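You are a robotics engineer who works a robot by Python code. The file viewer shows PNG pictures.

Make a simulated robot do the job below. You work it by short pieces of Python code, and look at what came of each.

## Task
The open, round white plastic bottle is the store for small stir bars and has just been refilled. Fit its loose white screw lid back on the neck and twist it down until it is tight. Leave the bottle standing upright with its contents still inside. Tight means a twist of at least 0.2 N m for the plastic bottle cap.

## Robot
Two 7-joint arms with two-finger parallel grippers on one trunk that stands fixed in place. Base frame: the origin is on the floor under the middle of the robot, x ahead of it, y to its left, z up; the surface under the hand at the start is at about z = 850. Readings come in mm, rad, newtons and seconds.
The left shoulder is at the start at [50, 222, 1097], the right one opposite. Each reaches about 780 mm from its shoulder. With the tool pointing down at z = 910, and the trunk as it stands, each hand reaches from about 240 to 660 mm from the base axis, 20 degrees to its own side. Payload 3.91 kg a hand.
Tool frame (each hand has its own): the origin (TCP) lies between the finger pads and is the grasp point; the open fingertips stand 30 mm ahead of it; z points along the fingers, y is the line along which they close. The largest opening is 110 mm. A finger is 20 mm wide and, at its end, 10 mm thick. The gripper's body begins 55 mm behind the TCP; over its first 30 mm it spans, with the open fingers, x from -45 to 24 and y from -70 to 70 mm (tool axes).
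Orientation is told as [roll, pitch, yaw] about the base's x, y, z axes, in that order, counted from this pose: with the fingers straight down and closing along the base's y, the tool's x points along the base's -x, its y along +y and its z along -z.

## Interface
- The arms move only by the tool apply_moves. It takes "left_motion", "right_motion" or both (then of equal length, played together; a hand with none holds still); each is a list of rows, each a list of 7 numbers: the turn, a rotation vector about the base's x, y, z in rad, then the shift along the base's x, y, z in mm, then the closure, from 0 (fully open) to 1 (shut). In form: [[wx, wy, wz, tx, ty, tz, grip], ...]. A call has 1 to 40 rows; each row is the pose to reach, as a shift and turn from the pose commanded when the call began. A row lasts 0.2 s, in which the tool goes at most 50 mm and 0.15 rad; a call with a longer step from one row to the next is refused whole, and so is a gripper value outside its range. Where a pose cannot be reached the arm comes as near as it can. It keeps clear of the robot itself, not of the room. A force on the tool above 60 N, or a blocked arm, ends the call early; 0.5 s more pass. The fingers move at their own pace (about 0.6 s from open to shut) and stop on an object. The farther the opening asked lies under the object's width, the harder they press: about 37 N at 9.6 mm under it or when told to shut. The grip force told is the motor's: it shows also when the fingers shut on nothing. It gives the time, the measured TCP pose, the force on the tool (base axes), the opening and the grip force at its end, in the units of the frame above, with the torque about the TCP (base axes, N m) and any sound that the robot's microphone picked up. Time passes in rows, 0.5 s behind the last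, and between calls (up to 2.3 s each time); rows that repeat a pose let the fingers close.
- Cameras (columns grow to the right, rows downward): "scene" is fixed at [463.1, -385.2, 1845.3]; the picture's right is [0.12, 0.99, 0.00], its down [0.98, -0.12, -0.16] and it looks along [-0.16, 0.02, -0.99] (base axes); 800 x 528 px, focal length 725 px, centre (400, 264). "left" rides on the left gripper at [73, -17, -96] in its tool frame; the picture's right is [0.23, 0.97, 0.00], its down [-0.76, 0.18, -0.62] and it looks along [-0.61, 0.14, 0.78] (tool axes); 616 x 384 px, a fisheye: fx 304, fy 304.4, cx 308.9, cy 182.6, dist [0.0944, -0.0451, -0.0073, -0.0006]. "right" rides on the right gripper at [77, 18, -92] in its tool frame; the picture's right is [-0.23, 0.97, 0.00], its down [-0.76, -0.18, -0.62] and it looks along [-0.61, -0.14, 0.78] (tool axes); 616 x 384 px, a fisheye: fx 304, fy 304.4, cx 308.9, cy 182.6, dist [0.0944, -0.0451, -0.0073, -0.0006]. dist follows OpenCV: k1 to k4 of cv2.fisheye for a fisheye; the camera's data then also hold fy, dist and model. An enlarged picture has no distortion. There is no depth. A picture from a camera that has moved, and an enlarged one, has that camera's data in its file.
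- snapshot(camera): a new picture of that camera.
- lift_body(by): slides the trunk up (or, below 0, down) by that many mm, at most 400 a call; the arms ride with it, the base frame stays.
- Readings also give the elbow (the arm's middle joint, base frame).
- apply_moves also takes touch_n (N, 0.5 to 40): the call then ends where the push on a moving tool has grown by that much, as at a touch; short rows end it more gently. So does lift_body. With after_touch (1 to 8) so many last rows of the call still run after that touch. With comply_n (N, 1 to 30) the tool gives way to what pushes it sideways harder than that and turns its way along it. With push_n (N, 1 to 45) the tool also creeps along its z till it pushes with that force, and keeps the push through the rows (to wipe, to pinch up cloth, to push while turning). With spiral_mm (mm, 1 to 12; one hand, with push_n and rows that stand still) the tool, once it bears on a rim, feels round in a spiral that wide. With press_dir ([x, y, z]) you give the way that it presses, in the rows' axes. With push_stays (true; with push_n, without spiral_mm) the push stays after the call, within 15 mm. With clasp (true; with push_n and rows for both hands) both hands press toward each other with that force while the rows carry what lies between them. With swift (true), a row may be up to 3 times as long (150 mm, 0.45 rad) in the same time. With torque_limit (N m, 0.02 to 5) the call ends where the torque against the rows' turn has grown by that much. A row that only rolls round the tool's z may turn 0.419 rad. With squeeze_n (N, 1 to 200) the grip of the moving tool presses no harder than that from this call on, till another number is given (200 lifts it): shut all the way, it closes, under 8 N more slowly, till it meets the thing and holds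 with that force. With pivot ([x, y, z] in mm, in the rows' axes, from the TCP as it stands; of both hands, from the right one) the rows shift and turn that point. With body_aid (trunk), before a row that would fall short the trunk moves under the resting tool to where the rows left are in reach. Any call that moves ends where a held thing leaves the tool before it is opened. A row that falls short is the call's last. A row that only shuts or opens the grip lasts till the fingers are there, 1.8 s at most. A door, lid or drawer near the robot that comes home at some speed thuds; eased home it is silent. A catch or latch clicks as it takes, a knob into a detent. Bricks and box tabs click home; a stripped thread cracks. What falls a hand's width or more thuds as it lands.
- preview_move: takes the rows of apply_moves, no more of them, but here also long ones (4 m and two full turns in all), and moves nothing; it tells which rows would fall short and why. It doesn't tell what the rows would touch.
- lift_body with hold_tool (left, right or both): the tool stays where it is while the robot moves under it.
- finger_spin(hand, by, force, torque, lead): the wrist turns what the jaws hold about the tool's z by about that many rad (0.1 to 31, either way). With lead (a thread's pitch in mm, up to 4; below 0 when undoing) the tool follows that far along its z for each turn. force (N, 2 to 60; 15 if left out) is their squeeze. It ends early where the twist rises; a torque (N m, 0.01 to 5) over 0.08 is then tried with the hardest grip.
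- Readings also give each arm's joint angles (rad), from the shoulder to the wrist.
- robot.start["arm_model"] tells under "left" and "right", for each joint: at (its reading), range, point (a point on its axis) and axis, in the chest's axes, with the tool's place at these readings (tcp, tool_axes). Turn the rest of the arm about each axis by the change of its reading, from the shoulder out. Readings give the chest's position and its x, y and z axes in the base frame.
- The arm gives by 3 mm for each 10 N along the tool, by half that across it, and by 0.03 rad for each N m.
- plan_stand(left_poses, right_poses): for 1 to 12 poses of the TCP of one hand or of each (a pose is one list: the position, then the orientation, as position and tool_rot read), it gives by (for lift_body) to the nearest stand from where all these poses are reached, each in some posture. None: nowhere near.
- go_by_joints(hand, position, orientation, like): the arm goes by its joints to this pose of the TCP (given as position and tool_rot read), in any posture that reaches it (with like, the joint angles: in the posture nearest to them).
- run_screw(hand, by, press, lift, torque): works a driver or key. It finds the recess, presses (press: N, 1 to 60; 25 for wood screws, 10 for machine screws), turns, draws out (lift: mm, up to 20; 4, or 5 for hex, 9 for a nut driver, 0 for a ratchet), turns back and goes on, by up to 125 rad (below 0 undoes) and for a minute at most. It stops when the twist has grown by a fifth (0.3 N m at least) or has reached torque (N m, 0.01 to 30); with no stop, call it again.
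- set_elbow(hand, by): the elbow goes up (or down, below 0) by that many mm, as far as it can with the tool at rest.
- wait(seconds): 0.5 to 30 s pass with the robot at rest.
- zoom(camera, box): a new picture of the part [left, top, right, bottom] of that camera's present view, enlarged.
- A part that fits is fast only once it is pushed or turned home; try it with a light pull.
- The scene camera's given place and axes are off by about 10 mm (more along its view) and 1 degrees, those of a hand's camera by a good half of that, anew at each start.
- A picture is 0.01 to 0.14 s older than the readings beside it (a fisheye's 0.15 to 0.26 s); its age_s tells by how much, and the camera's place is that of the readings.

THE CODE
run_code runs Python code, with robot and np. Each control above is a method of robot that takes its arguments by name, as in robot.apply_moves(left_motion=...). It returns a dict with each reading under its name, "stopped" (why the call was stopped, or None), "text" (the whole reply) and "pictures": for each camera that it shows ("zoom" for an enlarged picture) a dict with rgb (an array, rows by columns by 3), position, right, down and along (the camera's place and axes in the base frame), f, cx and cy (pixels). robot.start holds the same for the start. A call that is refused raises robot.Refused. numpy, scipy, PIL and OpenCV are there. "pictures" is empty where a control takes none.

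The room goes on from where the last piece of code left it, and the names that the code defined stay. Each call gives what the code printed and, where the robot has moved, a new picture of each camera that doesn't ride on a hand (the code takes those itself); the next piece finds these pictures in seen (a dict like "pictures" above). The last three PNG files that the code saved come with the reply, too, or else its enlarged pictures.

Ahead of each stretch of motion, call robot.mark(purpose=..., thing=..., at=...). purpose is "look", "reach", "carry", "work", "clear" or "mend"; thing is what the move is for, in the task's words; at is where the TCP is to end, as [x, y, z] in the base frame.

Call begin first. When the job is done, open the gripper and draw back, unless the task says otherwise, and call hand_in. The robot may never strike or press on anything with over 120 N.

Request:
begin()

```text
The code runs in /workdir/runs/start0.
time_s: 0.0
left_position: [404.4, -1.0, 1223.1]
left_tool_rot: [0.002, -0.001, 0.001]
left_ft_force: [-0.7, 0.1, 0.3]
left_moment: [0.03, -0.01, 0.01]
left_gripper_width: 110.0
left_grasp_force: 0.0
left_joint angles: [2.227, 0.08, -1.44, 1.07, 2.105, -2.011, 1.157]
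left_elbow: [286.1, 227.4, 1281.8]
right_position: [367.9, -441.0, 1293.3]
right_tool_rot: [-0.001, 0.001, 0.002]
right_ft_force: [-0.2, -0.1, -0.2]
right_moment: [0.01, 0.01, -0.03]
right_gripper_width: 110.2
right_grasp_force: 0.0
right_joint angles: [2.578, -0.012, 1.836, 0.897, 0.611, 2.011, 2.173]
right_elbow: [213.6, -238.4, 1346.7]
trunk travel left (down, up): [-339.0, 143.0]
chest position: [0.5, -0.1, 1097.1]
chest axes: [[1.0, 0.0002, 0.0], [-0.0002, 1.0, 0.0], [0.0, 0.0, 1.0]]
at 0 s; pictures: scene
```

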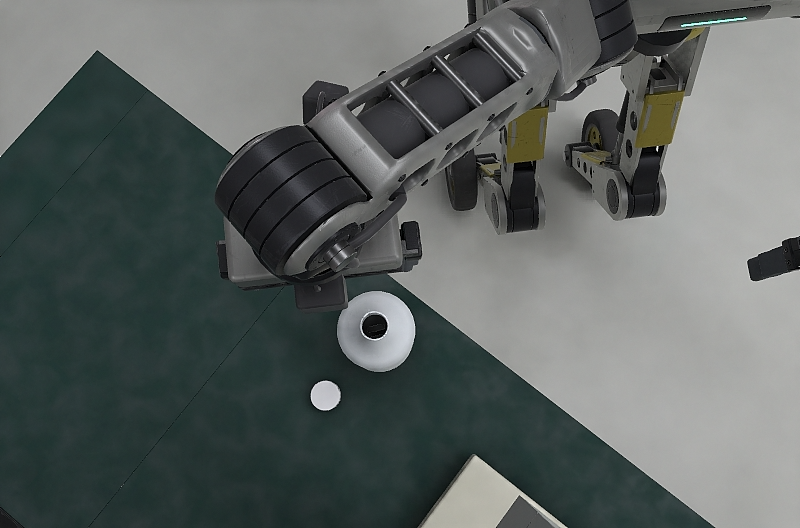

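```python
from PIL import Image
import json
print({k:v for k,v in robot.start.items() if k not in ('pictures','text')})
def save(p,name):
    Image.fromarray(p['rgb']).save(name)
def cam(p):
    return {k:(np.round(v,4).tolist() if not isinstance(v,str) else v) for k,v in p.items() if k!='rgb'}
S=robot.start['pictures']['scene']; print(cam(S))
z=robot.zoom(camera='scene',box=[290,270,450,430]); Z=z['pictures']['zoom']; print(cam(Z)); save(Z,'z.png')
for c in ('left','right'):
    p=robot.snapshot(camera=c)['pictures'][c]; print(cam(p)); save(p,c+'.png'); globals()[c+'0']=p
```

```text
{'stopped': None, 'time_s': 0.0, 'left_position': [404.4, -1.0, 1223.1], 'left_tool_rot': [0.002, -0.001, 0.001], 'left_ft_force': [-0.7, 0.1, 0.3], 'left_moment': [0.03, -0.01, 0.01], 'left_gripper_width': 110.0, 'left_grasp_force': 0.0, 'left_joint angles': [2.227, 0.08, -1.44, 1.07, 2.105, -2.011, 1.157], 'left_elbow': [286.1, 227.4, 1281.8], 'right_position': [367.9, -441.0, 1293.3], 'right_tool_rot': [-0.001, 0.001, 0.002], 'right_ft_force': [-0.2, -0.1, -0.2], 'right_moment': [0.01, 0.01, -0.03], 'right_gripper_width': 110.2, 'right_grasp_force': 0.0, 'right_joint angles': [2.578, -0.012, 1.836, 0.897, 0.611, 2.011, 2.173], 'right_elbow': [213.6, -238.4, 1346.7], 'trunk travel left (down, up)': [-339.0, 143.0], 'chest position': [0.5, -0.1, 1097.1], 'chest axes': [[1.0, 0.0002, 0.0], [-0.0002, 1.0, 0.0], [0.0, 0.0, 1.0]], 'arm_model': {'left': {'at': [2.22791, 0.08081, -1.44042, 1.07041, 2.10557, -2.0101, 1.15698], 'range': [[-1.15192, 2.96706], [-0.40143, 2.56563], [-2.56563, 2.56563], [0.03491, 2.51327], [-2.86234, 2.86234], [-2.00713, 2.00713], [-3.00197, 3.00197]], 'point': [[50.0, 157.8, 0.0], [50.0, 222.2, 0.0], [120.5, 229.4, 54.4], [284.5, 226.5, 184.2], [332.1, 161.0, 232.6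], [403.5, -1.2, 315.9], [403.5, -1.2, 260.9]], 'axis': [[0.0, -1.0, 0.0], [-0.6108, 0.0, 0.7918], [-0.7892, -0.0807, -0.6088], [0.6139, -0.1296, -0.7787], [-0.3645, 0.8284, -0.4253], [-0.9153, -0.4028, -0.0001], [-0.0001, 0.0, 1.0]], 'slides': [False, False, False, False, False, False, False], 'tcp': [403.5, -1.2, 125.9], 'tool_axes': [[-1.0, -0.0007, -0.0001], [-0.0007, 1.0, 0.0], [0.0001, 0.0, -1.0]]}, 'right': {'at': [2.5775, -0.01222, 1.83696, 0.89623, 0.61034, 2.00992, 2.17241], 'range': [[-1.15192, 2.96706], [-0.40143, 2.56563], [-2.56563, 2.56563], [0.03491, 2.51327], [-2.86234, 2.86234], [-2.00713, 2.00713], [-3.00197, 3.00197]], 'point': [[50.0, -157.8, 0.0], [50.0, -222.2, 0.0], [97.7, -221.2, 75.4], [213.7, -237.9, 248.9], [266.4, -294.4, 302.9], [366.8, -440.5, 386.3], [366.8, -440.5, 331.3]], 'axis': [[0.0, -1.0, 0.0], [0.8451, 0.0, -0.5347], [0.5346, 0.0122, 0.845], [0.8136, 0.263, -0.5186], [0.5124, -0.7458, 0.4257], [0.8242, 0.5663, 0.0001], [0.0004, -0.0003, -1.0]], 'slides': [False, False, False, False, False, False, False], 'tcp': [366.8, -440.5, 196.3], 'tool_axes': [[-1.0, -0.0004, -0.0004], [-0.0004, 1.0, -0.0003], [0.0004, -0.0003, -1.0]]}}}
{'position': [463.1, -385.2, 1845.3], 'right': [0.1204, 0.9927, 0.0], 'down': [0.9805, -0.1189, -0.1567], 'along': [-0.1556, 0.0189, -0.9876], 'f': 725.3, 'cx': 400.0, 'cy': 264.0, 'age_s': 0.026}
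{'position': [463.1, -385.2, 1845.3], 'right': [0.1204, 0.9927, 0.0], 'down': [0.9805, -0.1189, -0.1567], 'along': [-0.1556, 0.0189, -0.9876], 'f': 2393.6, 'cx': 499.0, 'cy': -19.8, 'age_s': 0.026}
{'position': [330.2, -17.8, 1318.7], 'right': [-0.2278, 0.9737, -0.0018], 'down': [0.7606, 0.1792, 0.6241], 'along': [0.6079, 0.1408, -0.7814], 'f': 304.0, 'cx': 308.9, 'cy': 182.6, 'fy': 304.4, 'dist': [0.0944, -0.0451, -0.0073, -0.0006], 'model': 'fisheye', 'age_s': 0.19}
{'position': [290.7, -421.7, 1385.6], 'right': [0.2278, 0.9737, -0.0013], 'down': [0.7611, -0.1772, 0.6239], 'along': [0.6073, -0.143, -0.7815], 'f': 304.0, 'cx': 308.9, 'cy': 182.6, 'fy': 304.4, 'dist': [0.0944, -0.0451, -0.0073, -0.0006], 'model': 'fisheye', 'age_s': 0.167}
at 0 s; pictures: z.png, left.png, right.png
```

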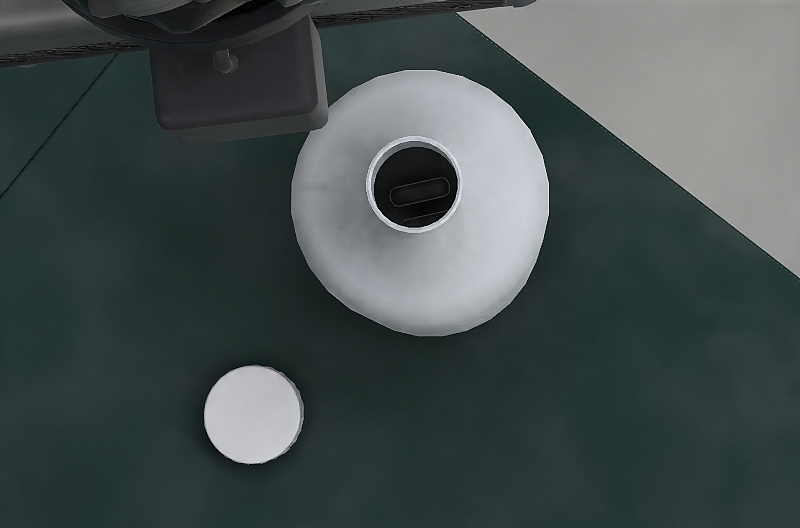

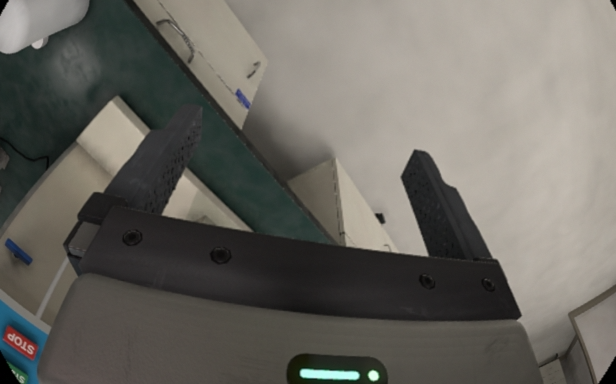

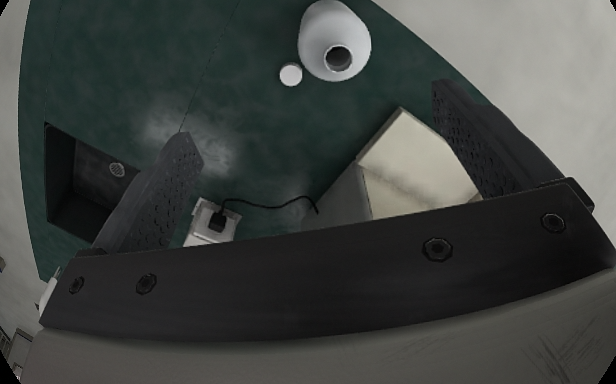

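```python
ZR=robot.zoom(camera='right',box=[255,0,405,100])['pictures']['zoom']; print(cam(ZR), ZR['rgb'].shape); save(ZR,'zr.png')
ZL=robot.zoom(camera='left',box=[0,0,120,80])['pictures']['zoom']; print(cam(ZL)); save(ZL,'zl.png')
```

```text
{'position': [290.7, -421.7, 1385.6], 'right': [0.2278, 0.9737, -0.0013], 'down': [0.7611, -0.1772, 0.6239], 'along': [0.6073, -0.143, -0.7815], 'f': 1105.7, 'cx': 218.2, 'cy': 838.1, 'age_s': 0.167} (616, 616, 3)
{'position': [330.2, -17.8, 1318.7], 'right': [-0.2278, 0.9737, -0.0018], 'down': [0.7606, 0.1792, 0.6241], 'along': [0.6079, 0.1408, -0.7814], 'f': 350.9, 'cx': 752.2, 'cy': 752.2, 'age_s': 0.19}
at 0 s; pictures: zr.png, zl.png
```

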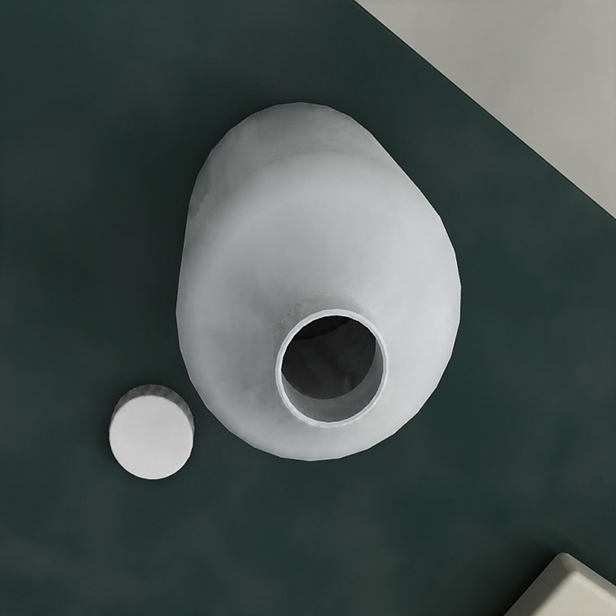

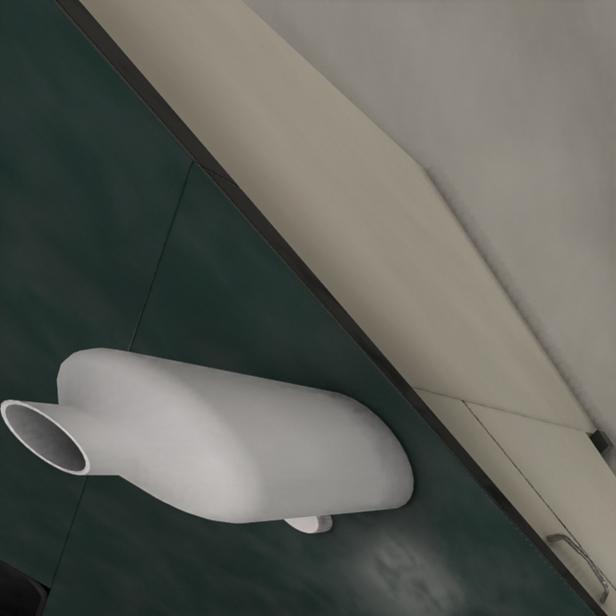

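```python
import cv2
from scipy.spatial.transform import Rotation as Rot
from scipy.optimize import least_squares
def ray(p,u,v):
    if p.get('model')=='fisheye':
        K=np.array([[p['f'],0,p['cx']],[0,p['fy'],p['cy']],[0,0,1.]])
        x,y=cv2.fisheye.undistortPoints(np.array([[[u,v]]],float),K,np.array(p['dist']))[0,0]
    else:
        x,y=(u-p['cx'])/p['f'],(v-p['cy'])/p['f']
    d=x*np.array(p['right'])+y*np.array(p['down'])+np.array(p['along'])
    return np.array(p['position'],float),d/np.linalg.norm(d)
def proj(p,X):
    X=np.atleast_2d(X)-np.array(p['position'])
    c=np.stack([X@np.array(p[k]) for k in('right','down','along')],1)
    if p.get('model')=='fisheye':
        r=np.hypot(c[:,0],c[:,1]); th=np.arctan2(r,c[:,2]); k=p['dist']
        td=th*(1+k[0]*th**2+k[1]*th**4+k[2]*th**6+k[3]*th**8)
        return np.stack([p['cx']+p['f']*td*c[:,0]/r,p['cy']+p['fy']*td*c[:,1]/r],1)
    return np.stack([p['cx']+p['f']*c[:,0]/c[:,2],p['cy']+p['f']*c[:,1]/c[:,2]],1)
def tri(rs):
    A=np.zeros((3,3));b=np.zeros(3)
    for o,d in rs:
        M=np.eye(3)-np.outer(d,d);A+=M;b+=M@o
    X=np.linalg.solve(A,b)
    return X,[round(float(np.linalg.norm(np.cross(X-o,d))),1) for o,d in rs]
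def onz(p,u,v,z):
    o,d=ray(p,u,v); return o+d*(z-o[2])/d[2]
np.set_printoptions(precision=3,suppress=True)
a,b,c=ray(Z,414,184.5),ray(ZR,332,368),ray(ZL,46,437)
print('neck',tri([a,b,c]),tri([b,c]),tri([a,b]),tri([a,c]))
a,b,c=ray(Z,252,415),ray(ZR,151,437),ray(ZL,300,520)
print('lid',tri([a,b,c]),tri([b,c]),tri([a,b]))
for z in (850,865,880): print(z,onz(Z,252,415,z),onz(ZR,151,437,z), np.linalg.norm(onz(Z,204,415,z)-onz(Z,300,415,z)), np.linalg.norm(onz(ZR,109,437,z)-onz(ZR,193,437,z)))
for z in (1040,1060,1080,1100): print(z,onz(Z,414,184.5,z),onz(ZR,332,368,z), np.linalg.norm(onz(Z,366,184,z)-onz(Z,462,184,z)), np.linalg.norm(onz(ZR,276,368,z)-onz(ZR,388,368,z)))
```

```text
neck (array([ 399.531, -409.163, 1050.337]), [4.2, 10.2, 7.4]) (array([ 398.072, -411.237, 1050.273]), [8.6, 8.6]) (array([ 399.935, -408.674, 1012.514]), [1.4, 1.4]) (array([ 404.16 , -405.808, 1056.668]), [1.1, 1.1])
lid (array([ 471.467, -491.09 ,  856.85 ]), [3.9, 14.0, 12.3]) (array([ 471.78 , -494.731,  853.831]), [13.0, 13.0]) (array([ 472.957, -496.646,  807.855]), [4.1, 4.1])
850 [ 472.978 -488.188  850.   ] [ 459.372 -494.99   850.   ] 39.286316470484664 40.37972545701309
865 [ 472.83  -486.636  865.   ] [ 454.648 -492.938  865.   ] 38.694238959123936 39.24885189118938
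880 [ 472.681 -485.084  880.   ] [ 449.925 -490.885  880.   ] 38.10216144776333 38.11797832536561
1040 [ 401.806 -406.52  1040.   ] [ 392.098 -410.954 1040.   ] 32.26691590410556 33.43448444481628
1060 [ 403.328 -405.991 1060.   ] [ 386.23  -411.576 1060.   ] 31.465552042088746 31.499618446852452
1080 [ 404.851 -405.461 1080.   ] [ 380.362 -412.197 1080.   ] 30.664188180071992 29.56475244888854
1100 [ 406.373 -404.932 1100.   ] [ 374.494 -412.819 1100.   ] 29.862824318055186 27.629886450924584
at 0 s; pictures: none, as the robot has not moved
```

```python
R0=np.diag([-1.,1,-1])
def Rof(rpy): return Rot.from_euler('xyz',rpy).as_matrix()@R0
def rpyof(R): return Rot.from_matrix(R@R0.T).as_euler('xyz')
# gripper block
for z in (1348,1378,1400): print(z,[ (onz(S,u,v,z)-[367.9,-441,1293.3]) for u,v in((297,310),(347,307),(236,288),(402,272),(218,262),(422,250),(215,195),(305,283))])
# table edge, instrument
print('edge',onz(S,98,50,850),onz(S,712,527,850),onz(S,420,300,850))
print('instr',tri([ray(S,474,454),ray(ZR,564,552),ray(left0,117,96)]))
for z in(980,1000): print(z,onz(Z,291,200,z),onz(Z,549,200,z),onz(Z,420,69,z), np.linalg.norm(onz(Z,291,200,z)-onz(Z,549,200,z)))
def side(az,tilt,camup=True):
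    zz=np.array([np.cos(az)*np.cos(tilt),np.sin(az)*np.cos(tilt),-np.sin(tilt)])
    yy=np.array([-np.sin(az),np.cos(az),0])*(-1 if camup else 1)
    return np.stack([np.cross(yy,zz),yy,zz],1)
RL=Rof(robot.start['left_tool_rot']); PL=np.array(robot.start['left_position'])
for az in(-60,-75,-90):
  for tilt in (0,20):
    for cu in (True,False):
        R=side(np.radians(az),np.radians(tilt),cu)
        w=Rot.from_matrix(R@RL.T).as_rotvec(); t=np.array([400,-408,945])-PL
        r=robot.preview_move(left_motion=[[*w,*t,0]])
        print(az,tilt,cu,R[2,0].round(2),np.linalg.norm(w).round(2),r['text'])
```

```text
1348 [array([40.106, -8.816, 54.7  ]), array([42.188, 25.525, 54.7  ]), array([ 19.873, -49.14 ,  54.7  ]), array([22.589, 66.017, 54.7  ]), array([  0.232, -60.001,  54.7  ]), array([ 8.893, 81.714, 54.7  ]), array([-47.742, -58.208,  54.7  ]), array([22.145, -1.486, 54.7  ])]
1378 [array([43.43 , -4.918, 84.7  ]), array([45.386, 27.352, 84.7  ]), array([ 24.417, -42.809,  84.7  ]), array([26.969, 65.401, 84.7  ]), array([  5.961, -53.015,  84.7  ]), array([14.1  , 80.151, 84.7  ]), array([-39.119, -51.33 ,  84.7  ]), array([26.552,  1.97 , 84.7  ])]
1400 [array([ 45.867,  -2.06 , 106.7  ]), array([ 47.731,  28.691, 106.7  ]), array([ 27.749, -38.167, 106.7  ]), array([ 30.181,  64.949, 106.7  ]), array([ 10.163, -47.892, 106.7  ]), array([ 17.918,  79.004, 106.7  ]), array([-32.796, -46.287, 106.7  ]), array([ 29.784,   4.504, 106.7  ])]
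edge [ -60.291 -765.147  850.   ] [702.991  -1.332 850.   ] [ 359.495 -344.831  850.   ]
instr (array([ 568.659, -303.565,  860.036]), [4.8, 8.8, 5.9])
980 [ 397.446 -452.803  980.   ] [ 408.653 -360.4    980.   ] [ 355.79  -401.118  980.   ] 93.08092585232613
1000 [ 398.964 -451.241 1000.   ] [ 409.912 -360.973 1000.   ] [ 358.27 -400.75 1000.  ] 90.92951187214989
-60 0 True 1.0 2.42 left hand would fall short: row 1 (row 1: joint 2, 5 at its end (1 is at the shoulder); short by 40.0 mm and 0.192 rad; no clear posture reaches the last pose from here; with body_aid the robot looks for a place from which the rows are in reach)
-60 0 False -1.0 1.82 left hand would fall short: row 1 (row 1: joint 2 at its end (1 is at the shoulder); short by 63.0 mm and 0.227 rad; no clear posture reaches the last pose from here; with body_aid the robot looks for a place from which the rows are in reach)
-60 20 True 0.94 2.3 left hand would fall short: row 1 (row 1: joint 2, 7 at its end (1 is at the shoulder); short by 111.0 mm and 0.524 rad; no clear posture reaches the last pose from here; with body_aid the robot looks for a place from which the rows are in reach)
-60 20 False -0.94 1.56 left hand would fall short: row 1 (row 1: joint 2 at its end (1 is at the shoulder); short by 90.0 mm and 0.279 rad; no clear posture reaches the last pose from here; with body_aid the robot looks for a place from which the rows are in reach)
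-75 0 True 1.0 2.25 left hand would fall short: row 1 (row 1: joint 2 at its end (1 is at the shoulder); short by 34.0 mm and 0.157 rad; no clear posture reaches the last pose from here; with body_aid the robot looks for a place from which the rows are in reach)
-75 0 False -1.0 1.95 left hand would fall short: row 1 (row 1: joint 2 at its end (1 is at the shoulder); short by 34.0 mm and 0.14 rad; no clear posture reaches the last pose from here; with body_aid the robot looks for a place from which the rows are in reach)
-75 20 True 0.94 2.1 left hand would fall short: row 1 (row 1: joint 2, 7 at its end (1 is at the shoulder); short by 51.0 mm and 0.227 rad; no clear posture reaches the last pose from here; with body_aid the robot looks for a place from which the rows are in reach)
-75 20 False -0.94 1.73 left hand would fall short: row 1 (row 1: joint 2 at its end (1 is at the shoulder); short by 56.0 mm and 0.192 rad; no clear posture reaches the last pose from here; with body_aid the robot looks for a place from which the rows are in reach)
-90 0 True 1.0 2.1 left hand would fall short: row 1 (row 1: joint 2 at its end (1 is at the shoulder); short by 53.0 mm and 0.227 rad; no clear posture reaches the last pose from here; with body_aid the robot looks for a place from which the rows are in reach)
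-90 0 False -1.0 2.1 left hand would fall short: row 1 (row 1: joint 2 at its end (1 is at the shoulder); short by 37.0 mm and 0.157 rad; no clear posture reaches the last pose from here; with body_aid the robot looks for a place from which the rows are in reach)
-90 20 True 0.94 1.91 left hand would fall short: row 1 (row 1: joint 2 at its end (1 is at the shoulder); short by 72.0 mm and 0.262 rad; no clear posture reaches the last pose from here; with body_aid the robot looks for a place from which the rows are in reach)
-90 20 False -0.94 1.91 left hand would fall short: row 1 (row 1: joint 2 at its end (1 is at the shoulder); short by 52.0 mm and 0.192 rad; no clear posture reaches the last pose from here; with body_aid the robot looks for a place from which the rows are in reach)
at 0 s; pictures: scene
```

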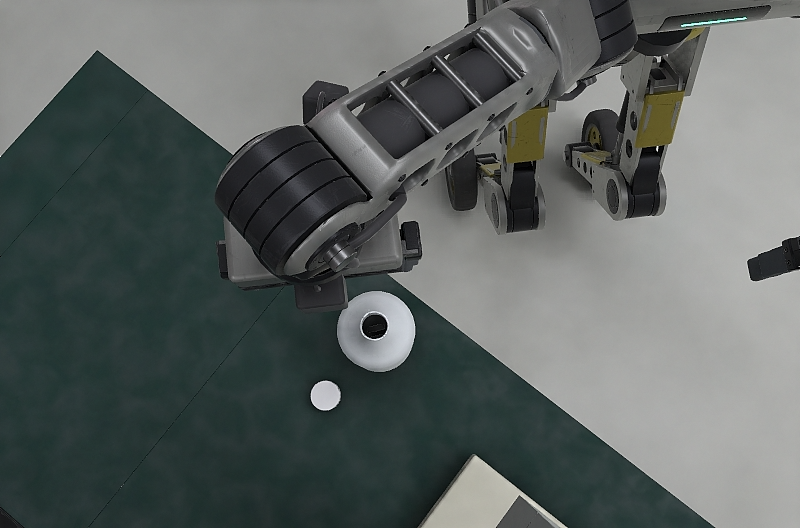

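```python
AM=robot.start['arm_model']
def fk(h,q,cz=1097.1,pts=False):
    m=AM[h]; R=np.eye(3); t=np.zeros(3); P=[]
    for i in range(7):
        p=np.array(m['point'][i]); a=np.array(m['axis'][i]); a=a/np.linalg.norm(a)
        P.append(R@p+t)
        Ri=Rot.from_rotvec(a*(q[i]-m['at'][i])).as_matrix(); ti=p-Ri@p
        t=R@ti+t; R=R@Ri
    o=np.array([0.5,-0.1,cz])
    X=R@np.array(m['tcp'])+t+o; A=R@np.array(m['tool_axes']).T
    return (X,A,np.array(P)+o) if pts else (X,A)
def ik(h,X,A,q0,cz=1097.1,marg=0.02):
    rg=np.array(AM[h]['range']); lo,hi=rg[:,0]+marg,rg[:,1]-marg
    def f(q):
        x,a=fk(h,q,cz); return np.r_[x-X,200*Rot.from_matrix(a@A.T).as_rotvec(),0.05*(q-q0)]
    s=least_squares(f,np.clip(q0,lo+1e-3,hi-1e-3),bounds=(lo,hi),max_nfev=60)
    return s.x,np.linalg.norm(s.fun[:6])
# furthest reach: free trunk height, azimuth; y axis level
rg=np.array(AM['left']['range'])
rng=np.random.default_rng(0)
B=np.array([400,-408,950.])
for tilt in (0,15,30):
  for cu in(True,False):
    best=None
    for k in range(4):
        def f(v):
            x,a=fk('left',v[:7],v[7]); A=side(v[8],np.radians(tilt),cu)
            return np.r_[x-B,2000*Rot.from_matrix(a@A.T).as_rotvec()]
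        lo=np.r_[rg[:,0]+.02,760,-3];hi=np.r_[rg[:,1]-.02,1240,0]
        v0=np.r_[1.5,-0.3,-1.5,0.8,rng.uniform(-2.5,2.5),rng.uniform(-.5,.5),rng.uniform(-2.5,2.5),1000,-1.2]
        s=least_squares(f,v0,bounds=(lo,hi),x_scale=[1]*7+[300,1],max_nfev=80)
        if best is None or s.cost<best.cost: best=s
    print(tilt,cu,best.x,best.fun[:3])
for az in(-60,-70,-80):
  for back in (0,15):
    R=side(np.radians(az),0,True)
    print(az,back,robot.plan_stand(left_poses=[[*(B-back*R[:,2]),*rpyof(R)]])['text'])
```

```text
0 True [  1.567  -0.381  -1.555   1.096   0.204  -0.064  -1.786 946.947  -1.415] [-4.553 28.241  0.006]
0 False [  1.562  -0.381  -1.544   1.081   0.741  -0.033   0.808 945.856  -1.438] [-4.564 28.402  0.019]
15 True [  1.572  -0.381  -1.57    1.098  -1.819   0.27    0.258 998.792  -1.412] [-5.576 34.58   0.001]
15 False [  1.571  -0.381  -1.571   1.099   1.318  -0.27    0.262 999.094  -1.411] [-5.577 34.585 -0.   ]
30 True [   1.571   -0.381   -1.571    1.099   -1.69     0.527    0.138 1044.808
   -1.411] [-8.581 53.217  0.   ]
30 False [   1.571   -0.381   -1.571    1.099    1.451   -0.526    0.138 1044.769
   -1.411] [-8.583 53.229 -0.001]
solution.py:74: UserWarning: Gimbal lock detected. Setting third angle to zero since it is not possible to uniquely determine all angles.
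-60 0 by: None
-60 15 by: None
-70 0 by: None
-70 15 by: None
-80 0 by: None
-80 15 by: None
at 0 s; pictures: scene
```

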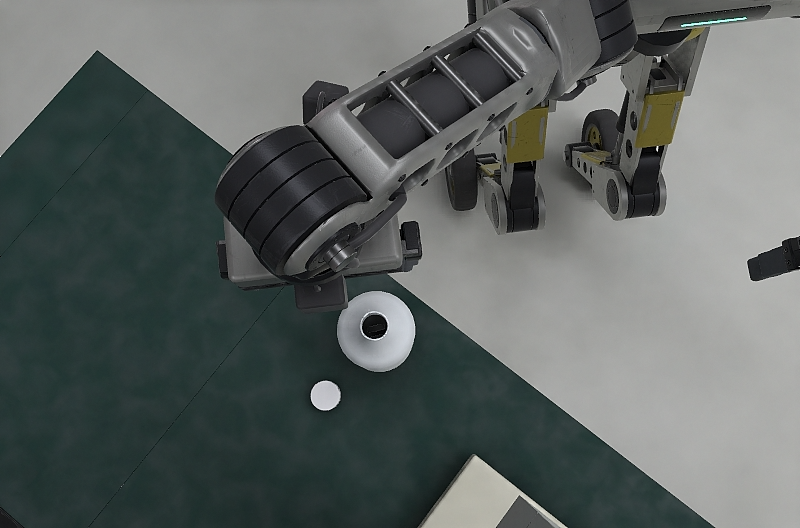

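```python
for zz in (950,):
 for az in(-72,-78,-84):
  for back in (20,24,28,32,36,45):
    R=side(np.radians(az),np.radians(3),True)
    Bq=np.array([400,-408,zz])
    print(az,back,robot.plan_stand(left_poses=[[*(Bq-back*R[:,2]),*rpyof(R)]])['text'])
RR=Rof(robot.start['right_tool_rot']); PR=np.array(robot.start['right_position'])
print(robot.preview_move(right_motion=[[0,0,2.24,*(np.array([480,-505,1120])-PR),0.4],[0,0,2.24,*(np.array([465,-490,882])-PR),0.4]])['text'])
```

```text
-72 20 by: None
-72 24 by: None
-72 28 by: -100.0
-72 32 by: -100.0
-72 36 by: -100.0
-72 45 by: -100.0
-78 20 by: None
-78 24 by: -100.0
-78 28 by: -100.0
-78 32 by: -100.0
-78 36 by: -100.0
-78 45 by: -100.0
-84 20 by: None
-84 24 by: -100.0
-84 28 by: -100.0
-84 32 by: -100.0
-84 36 by: -100.0
-84 45 by: -100.0
every row is in reach
at 0 s; pictures: scene
```

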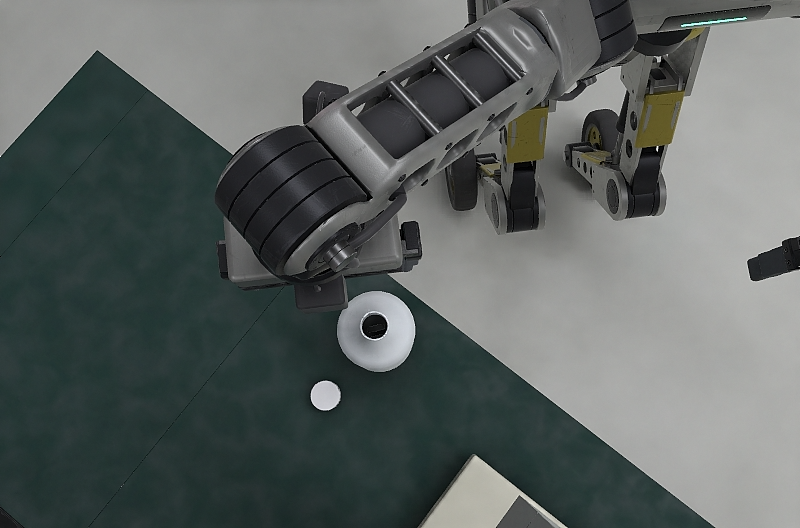

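```python
VIEWS=[]
def addview(name,p,h,r):
    VIEWS.append(dict(name=name,p=p,h=h,P=None if h=='scene' else np.array(r[h+'_position']),R=None if h=='scene' else Rof(r[h+'_tool_rot'])))
for n,p,h in(('Z',Z,'scene'),('S',S,'scene'),('ZR',ZR,'right'),('ZL',ZL,'left'),('left0',left0,'left'),('right0',right0,'right')): addview(n,p,h,robot.start)
robot.mark(purpose='reach',thing='white screw lid and plastic bottle',at=[368,-441,1193])
r=robot.lift_body(by=-100); print(r['text'])
def snap(h,name,r):
    p=robot.snapshot(camera=h)['pictures'][h]; save(p,name+'.png'); addview(name,p,h,r); return p
def zoomat(h,pts,name,r,pad=12,base=None):
    p=base or robot.snapshot(camera=h)['pictures'][h]
    uv=proj(p,np.array(pts,float)); H,W=p['rgb'].shape[:2]
    box=[max(0,uv[:,0].min()-pad),max(0,uv[:,1].min()-pad),min(W,uv[:,0].max()+pad),min(H,uv[:,1].max()+pad)]
    z=robot.zoom(camera=h,box=[int(b) for b in box])['pictures']['zoom']; save(z,name+'.png'); addview(name,z,h,r); return z
def circ(c,rad,n=24):
    a=np.linspace(0,2*np.pi,n,endpoint=False); return np.array(c,float)+rad*np.stack([np.cos(a),np.sin(a),0*a],1)
right1=snap('right','right1',r); left1=snap('left','left1',r)
ZR1=zoomat('right',np.r_[circ([400,-408,990],47),circ([400,-408,1053],18),circ([465,-490,865],22)],'ZR1',r)
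ZL1=zoomat('left',np.r_[circ([400,-408,850],47),circ([400,-408,1053],18)],'ZL1',r,pad=4)
```

```text
time_s: 1.8
left_position: [403.4, -2.3, 1125.0]
left_tool_rot: [0.002, -0.001, -0.001]
left_ft_force: [0.0, 0.0, -1.0]
left_moment: [0.01, 0.02, -0.01]
left_gripper_width: 110.0
left_grasp_force: 0.1
left_joint angles: [2.229, 0.079, -1.438, 1.066, 2.103, -2.012, 1.157]
left_elbow: [283.7, 225.7, 1182.3]
right_position: [366.8, -441.4, 1194.4]
right_tool_rot: [-0.001, 0.0, 0.002]
right_ft_force: [0.0, 0.3, -0.3]
right_moment: [-0.04, 0.01, 0.01]
right_gripper_width: 110.2
right_grasp_force: 0.0
right_joint angles: [2.576, -0.012, 1.831, 0.894, 0.614, 2.012, 2.171]
right_elbow: [213.0, -238.7, 1245.8]
trunk travel left (down, up): [-239.0, 243.0]
chest position: [-0.3, 0.1, 997.4]
chest axes: [[1.0, 0.0, 0.0], [0.0, 1.0, -0.0001], [0.0, 0.0001, 1.0]]
at 2 s; pictures: scene, left1.png, ZR1.png, ZL1.png
```

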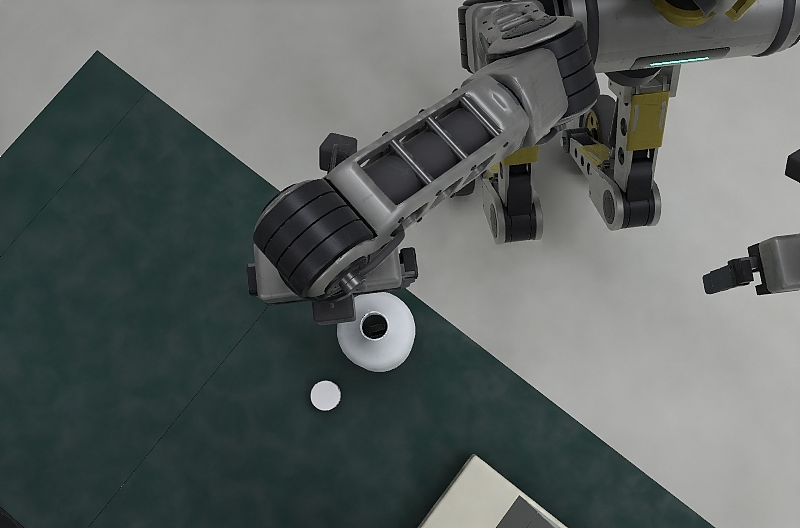

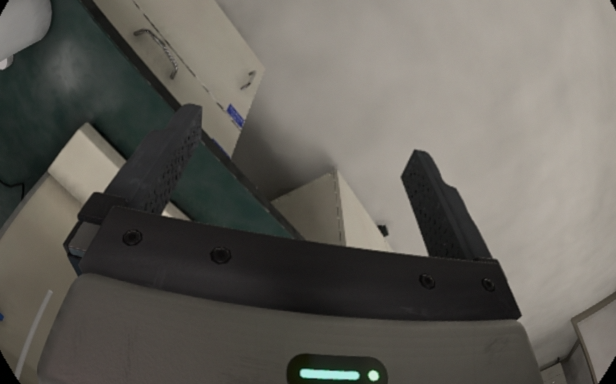

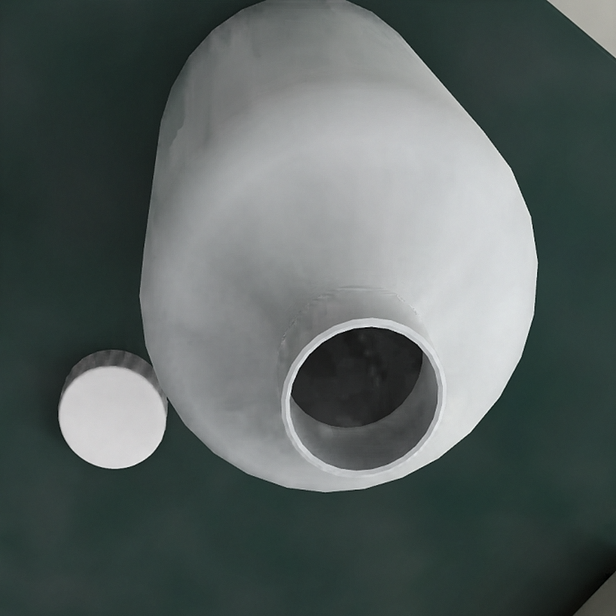

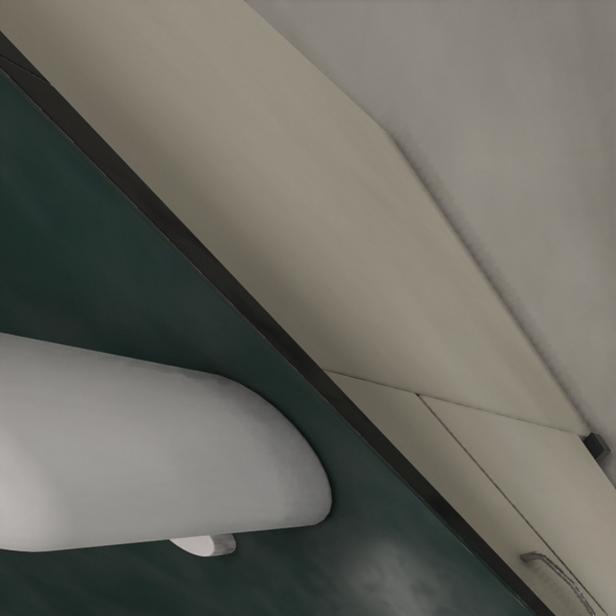

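```python
def pose(h,r): return np.array(r[h+'_position']),Rof(r[h+'_tool_rot'])
def down(yaw_deg): return Rof([0,0,np.radians(yaw_deg)])
def ease(n):
    s=np.arange(1,n+1)/n; return (1-np.cos(np.pi*s))/2
def rows_to(h,r,X,A,g0,g1,n):
    P,R=pose(h,r); w=Rot.from_matrix(A@R.T).as_rotvec(); t=np.array(X)-P
    return [[*(w*s),*(t*s),float(g0+(g1-g0)*s)] for s in ease(n)]
Bg=np.array([400,-408,962.])
for az in(-76,-80,-84):
  for tilt in (0,3,6):
    AL=side(np.radians(az),np.radians(tilt),False)
    rows=rows_to('left',r,Bg-130*AL[:,2],AL,0,0,24)
    for b in (80,50,36,30,27,24,21): rows.append(rows_to('left',r,Bg-b*AL[:,2],AL,0,0,1)[-1])
    print(az,tilt,robot.preview_move(left_motion=rows)['text'][:600])
```

```text
-76 0 every row is in reach
-76 3 every row is in reach
-76 6 every row is in reach
-80 0 every row is in reach
-80 3 every row is in reach
-80 6 every row is in reach
-84 0 every row is in reach
-84 3 every row is in reach
-84 6 left hand would fall short: row 31 (row 31: joint 2 at its end (1 is at the shoulder); short by 4.0 mm and 0.0 rad; no clear posture reaches the last pose from here; with body_aid the robot looks for a place from which the rows are in reach)
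at 2 s; pictures: scene
```

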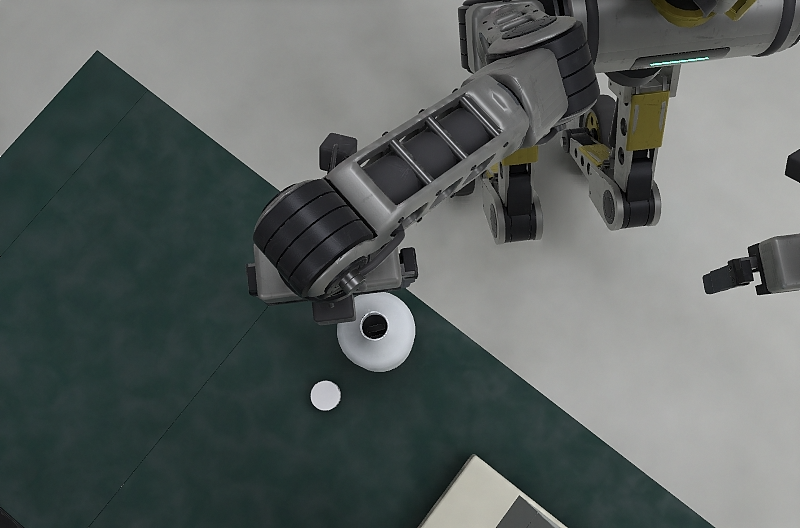

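```python
BP=np.vstack([circ([400,-408,z],rad) for z,rad in((900,46),(950,46),(975,46),(995,46),(1010,38),(1030,17),(1053,17))])
def segd(P,a,b):
    t=np.clip((P-a)@(b-a)/((b-a)@(b-a)),0,1); return np.linalg.norm(P-(a+t[:,None]*(b-a)),axis=1).min()
def ik3(h,X,A,q0,q3,cz):
    rg=np.array(AM[h]['range'])
    def f(q):
        x,a=fk(h,q,cz); return np.r_[x-X,200*Rot.from_matrix(a@A.T).as_rotvec(),100*(q[2]-q3)]
    s=least_squares(f,np.clip(q0,rg[:,0]+.01,rg[:,1]-.01),bounds=(rg[:,0],rg[:,1])); return s.x,np.linalg.norm(s.fun)
def clear(q,cz):
    P=fk('right',q,cz,True)[2]; return segd(BP,P[4],P[5]),P[3]
for cz in (997.4,1097):
  q=np.array(r['right_joint angles']); q[6]=0
  for q3 in (2.55,2.3,2.0,1.8,1.5):
    q,e=ik3('right',np.array([463,-492,883.]),down(128),q,q3,cz); print(cz,q,round(e,1),clear(q,cz))
  q=np.array([2.2,0.9,-2.5,1.2,-0.5,1.2,0])
  for q3 in (-2.55,-2.3,-2.0,-1.6,-1.2,-0.8):
    q,e=ik3('right',np.array([463,-492,883.]),down(128),q,q3,cz); print(cz,q,round(e,1),clear(q,cz))
```

```text
997.4 [2.356 0.289 2.55  1.249 0.257 1.105 0.175] 0.0 (np.float64(58.755870549681994), array([ 261.757, -317.895, 1185.086]))
997.4 [ 2.225  0.142  2.3    1.249  0.613  1.19  -0.024] 0.0 (np.float64(51.36395604990776), array([ 290.667, -279.322, 1164.92 ]))
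997.4 [ 2.041  0.022  2.     1.249  0.973  1.352 -0.191] 0.0 (np.float64(39.82704043453998), array([ 319.232, -246.938, 1124.567]))
997.4 [ 1.908 -0.024  1.8    1.249  1.18   1.479 -0.26 ] 0.0 (np.float64(30.116894726764873), array([ 333.233, -234.718, 1091.756]))
997.4 [ 1.704 -0.04   1.5    1.249  1.468  1.684 -0.312] 0.0 (np.float64(15.7518680554473), array([ 345.895, -230.336, 1038.302]))
997.4 [ 2.356  1.037 -2.55   1.248 -1.134  1.449  0.904] 0.0 (np.float64(72.15628771516748), array([ 176.151, -472.843, 1099.526]))
997.4 [ 2.225  1.108 -2.3    1.248 -1.27   1.54   0.939] 0.0 (np.float64(72.2724986378586), array([ 174.478, -482.066, 1075.76 ]))
997.4 [ 2.041  1.159 -2.     1.248 -1.4    1.634  0.962] 0.0 (np.float64(72.092838179492), array([ 175.134, -487.895, 1051.387]))
997.4 [ 1.772  1.184 -1.6    1.248 -1.549  1.744  0.973] 0.0 (np.float64(71.52774532075463), array([ 178.668, -490.456, 1022.967]))
997.4 [ 1.502  1.166 -1.2    1.248 -1.698  1.852  0.967] 0.0 (np.float64(65.83515028367243), array([ 184.953, -488.583,  995.351]))
997.4 [ 1.255  1.098 -0.8    1.248 -1.882  1.977  0.937] 0.0 (np.float64(57.57249444304725), array([ 195.608, -480.88 ,  964.693]))
1097 [2.135 0.291 2.55  1.282 0.448 0.917 0.062] 0.0 (np.float64(69.55233950341403), array([ 297.521, -318.452, 1233.855]))
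1097 [ 2.     0.139  2.3    1.282  0.834  1.042 -0.138] 0.0 (np.float64(62.07941830436186), array([ 322.212, -278.265, 1206.705]))
1097 [ 1.81   0.014  2.     1.282  1.2    1.242 -0.274] 0.0 (np.float64(50.033577200603325), array([ 341.398, -244.69 , 1159.228]))
1097 [ 1.673 -0.033  1.8    1.282  1.406  1.385 -0.314] 0.0 (np.float64(39.853011651653006), array([ 347.532, -232.074, 1122.916]))
1097 [ 1.463 -0.049  1.5    1.282  1.693  1.602 -0.319] 0.0 (np.float64(21.93238549098359), array([ 347.191, -227.558, 1066.299]))
1097 [ 2.135  1.062 -2.55   1.281 -1.159  1.215  0.919] 0.0 (np.float64(78.49119841861226), array([ 190.014, -476.857, 1165.748]))
1097 [ 2.     1.133 -2.3    1.281 -1.296  1.306  0.953] 0.0 (np.float64(77.84239361349309), array([ 182.98 , -485.593, 1142.992]))
1097 [ 1.809  1.183 -2.     1.281 -1.424  1.398  0.974] 0.0 (np.float64(76.89376962387546), array([ 178.066, -491.019, 1119.495]))
1097 [ 1.533  1.207 -1.6    1.281 -1.565  1.505  0.982] 0.0 (np.float64(75.26464689076343), array([ 174.909, -493.378, 1091.756]))
1097 [ 1.255  1.189 -1.2    1.281 -1.704  1.61   0.975] 0.0 (np.float64(73.19319463756862), array([ 174.431, -491.655, 1064.171]))
1097 [ 1.001  1.123 -0.8    1.281 -1.871  1.733  0.948] 0.0 (np.float64(70.15143000294356), array([ 177.27 , -484.48 , 1032.341]))
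at 2 s; pictures: none, as the robot has not moved
```

```python
q0=np.array(r['right_joint angles'])
for zt in (1040,1080):
  qt,e=ik3('right',np.array([466,-494,zt]),down(128),np.array([2.4,.2,2.5,1,.3,1.5,.1]),2.48,997.4); print(qt,e)
  for s in np.linspace(0,1,6):
    X,A=fk('right',q0+(qt-q0)*s,997.4); print(X,A[:,2])
ZF=robot.zoom(camera='scene',box=[230,110,560,330])['pictures']['zoom']
im=ZF['rgb'].copy(); P=fk('right',q0,997.4,True)[2]
for p in P[3:]:
    u=proj(ZF,p)[0]; cv2.circle(im,(int(u[0]),int(u[1])),4,(255,0,0),-1)
for c in (P[5],(P[5]+P[4])/2):
  for u in proj(ZF,circ(c,35,60)): cv2.circle(im,(int(u[0]),int(u[1])),1,(255,255,0),-1)
Image.fromarray(im).save('zf.png')
```

```text
[2.466 0.279 2.48  0.868 0.216 1.579 0.227] 1.3880132067074825e-13
[ 367.016 -440.877 1194.36 ] [ 0.001 -0.002 -1.   ]
[ 387.084 -458.721 1161.851] [-0.026 -0.    -1.   ]
[ 406.777 -472.808 1129.404] [-0.04  -0.001 -0.999]
[ 426.352 -483.238 1097.772] [-0.041 -0.002 -0.999]
[ 446.036 -490.203 1067.717] [-0.028 -0.002 -1.   ]
[ 466. -494. 1040.] [ 0.  0. -1.]
[2.446 0.312 2.48  0.669 0.212 1.741 0.248] 1.7474070550721243e-13
[ 367.016 -440.877 1194.36 ] [ 0.001 -0.002 -1.   ]
[ 388.15  -455.065 1168.07 ] [-0.035 -0.001 -0.999]
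[ 408.6   -467.001 1142.931] [-0.053 -0.003 -0.999]
[ 428.423 -477.094 1119.527] [-0.052 -0.004 -0.999]
[ 447.596 -485.875 1098.397] [-0.034 -0.003 -0.999]
[ 466. -494. 1080.] [ 0.  0. -1.]
at 2 s; pictures: zf.png
```

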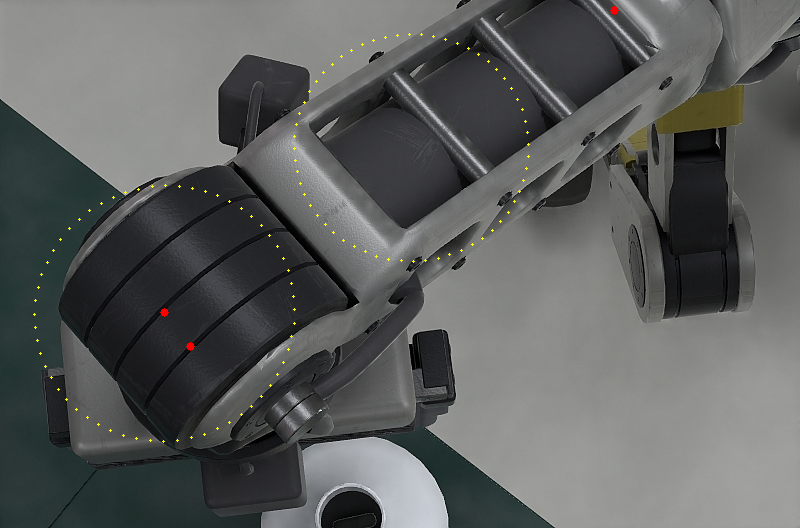

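```python
qt,e=ik3('right',np.array([466,-494,1040]),down(128),np.array([2.4,.2,2.5,1,.3,1.5,.1]),2.48,997.4)
robot.mark(purpose='reach',thing='white screw lid',at=[466,-494,1040])
r=robot.go_by_joints(hand='right',position=[466,-494,1040],orientation=[0,0,float(np.radians(128))],like=qt.tolist()); print(r['text'])
right2=snap('right','right2',r)
ZR2=zoomat('right',np.r_[circ([465,-490,850],28),circ([465,-490,870],28)],'ZR2',r)
ZR2b=zoomat('right',np.r_[circ([400,-408,850],47),circ([400,-408,980],47)],'ZR2b',r)
```

```text
time_s: 4.7
left_position: [402.5, -1.0, 1124.5]
left_tool_rot: [0.002, -0.001, -0.001]
left_ft_force: [-0.6, 0.2, -0.5]
left_moment: [-0.01, 0.0, 0.03]
left_gripper_width: 110.0
left_grasp_force: 0.1
left_joint angles: [2.227, 0.08, -1.438, 1.072, 2.103, -2.011, 1.159]
left_elbow: [287.0, 225.4, 1181.3]
right_position: [465.0, -494.3, 1038.6]
right_tool_rot: [0.001, -0.001, 2.235]
right_ft_force: [-0.1, 0.2, -0.5]
right_moment: [-0.03, -0.04, -0.04]
right_gripper_width: 110.2
right_grasp_force: 0.1
right_joint angles: [2.4, 0.216, 2.299, 0.86, 0.41, 1.611, 0.138]
right_elbow: [253.7, -301.7, 1201.0]
trunk travel left (down, up): [-239.0, 243.0]
chest position: [-0.3, 0.1, 997.3]
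chest axes: [[1.0, 0.0, 0.0], [0.0, 1.0, 0.0], [0.0, 0.0, 1.0]]
at 5 s; pictures: scene, right2.png, ZR2.png, ZR2b.png
```

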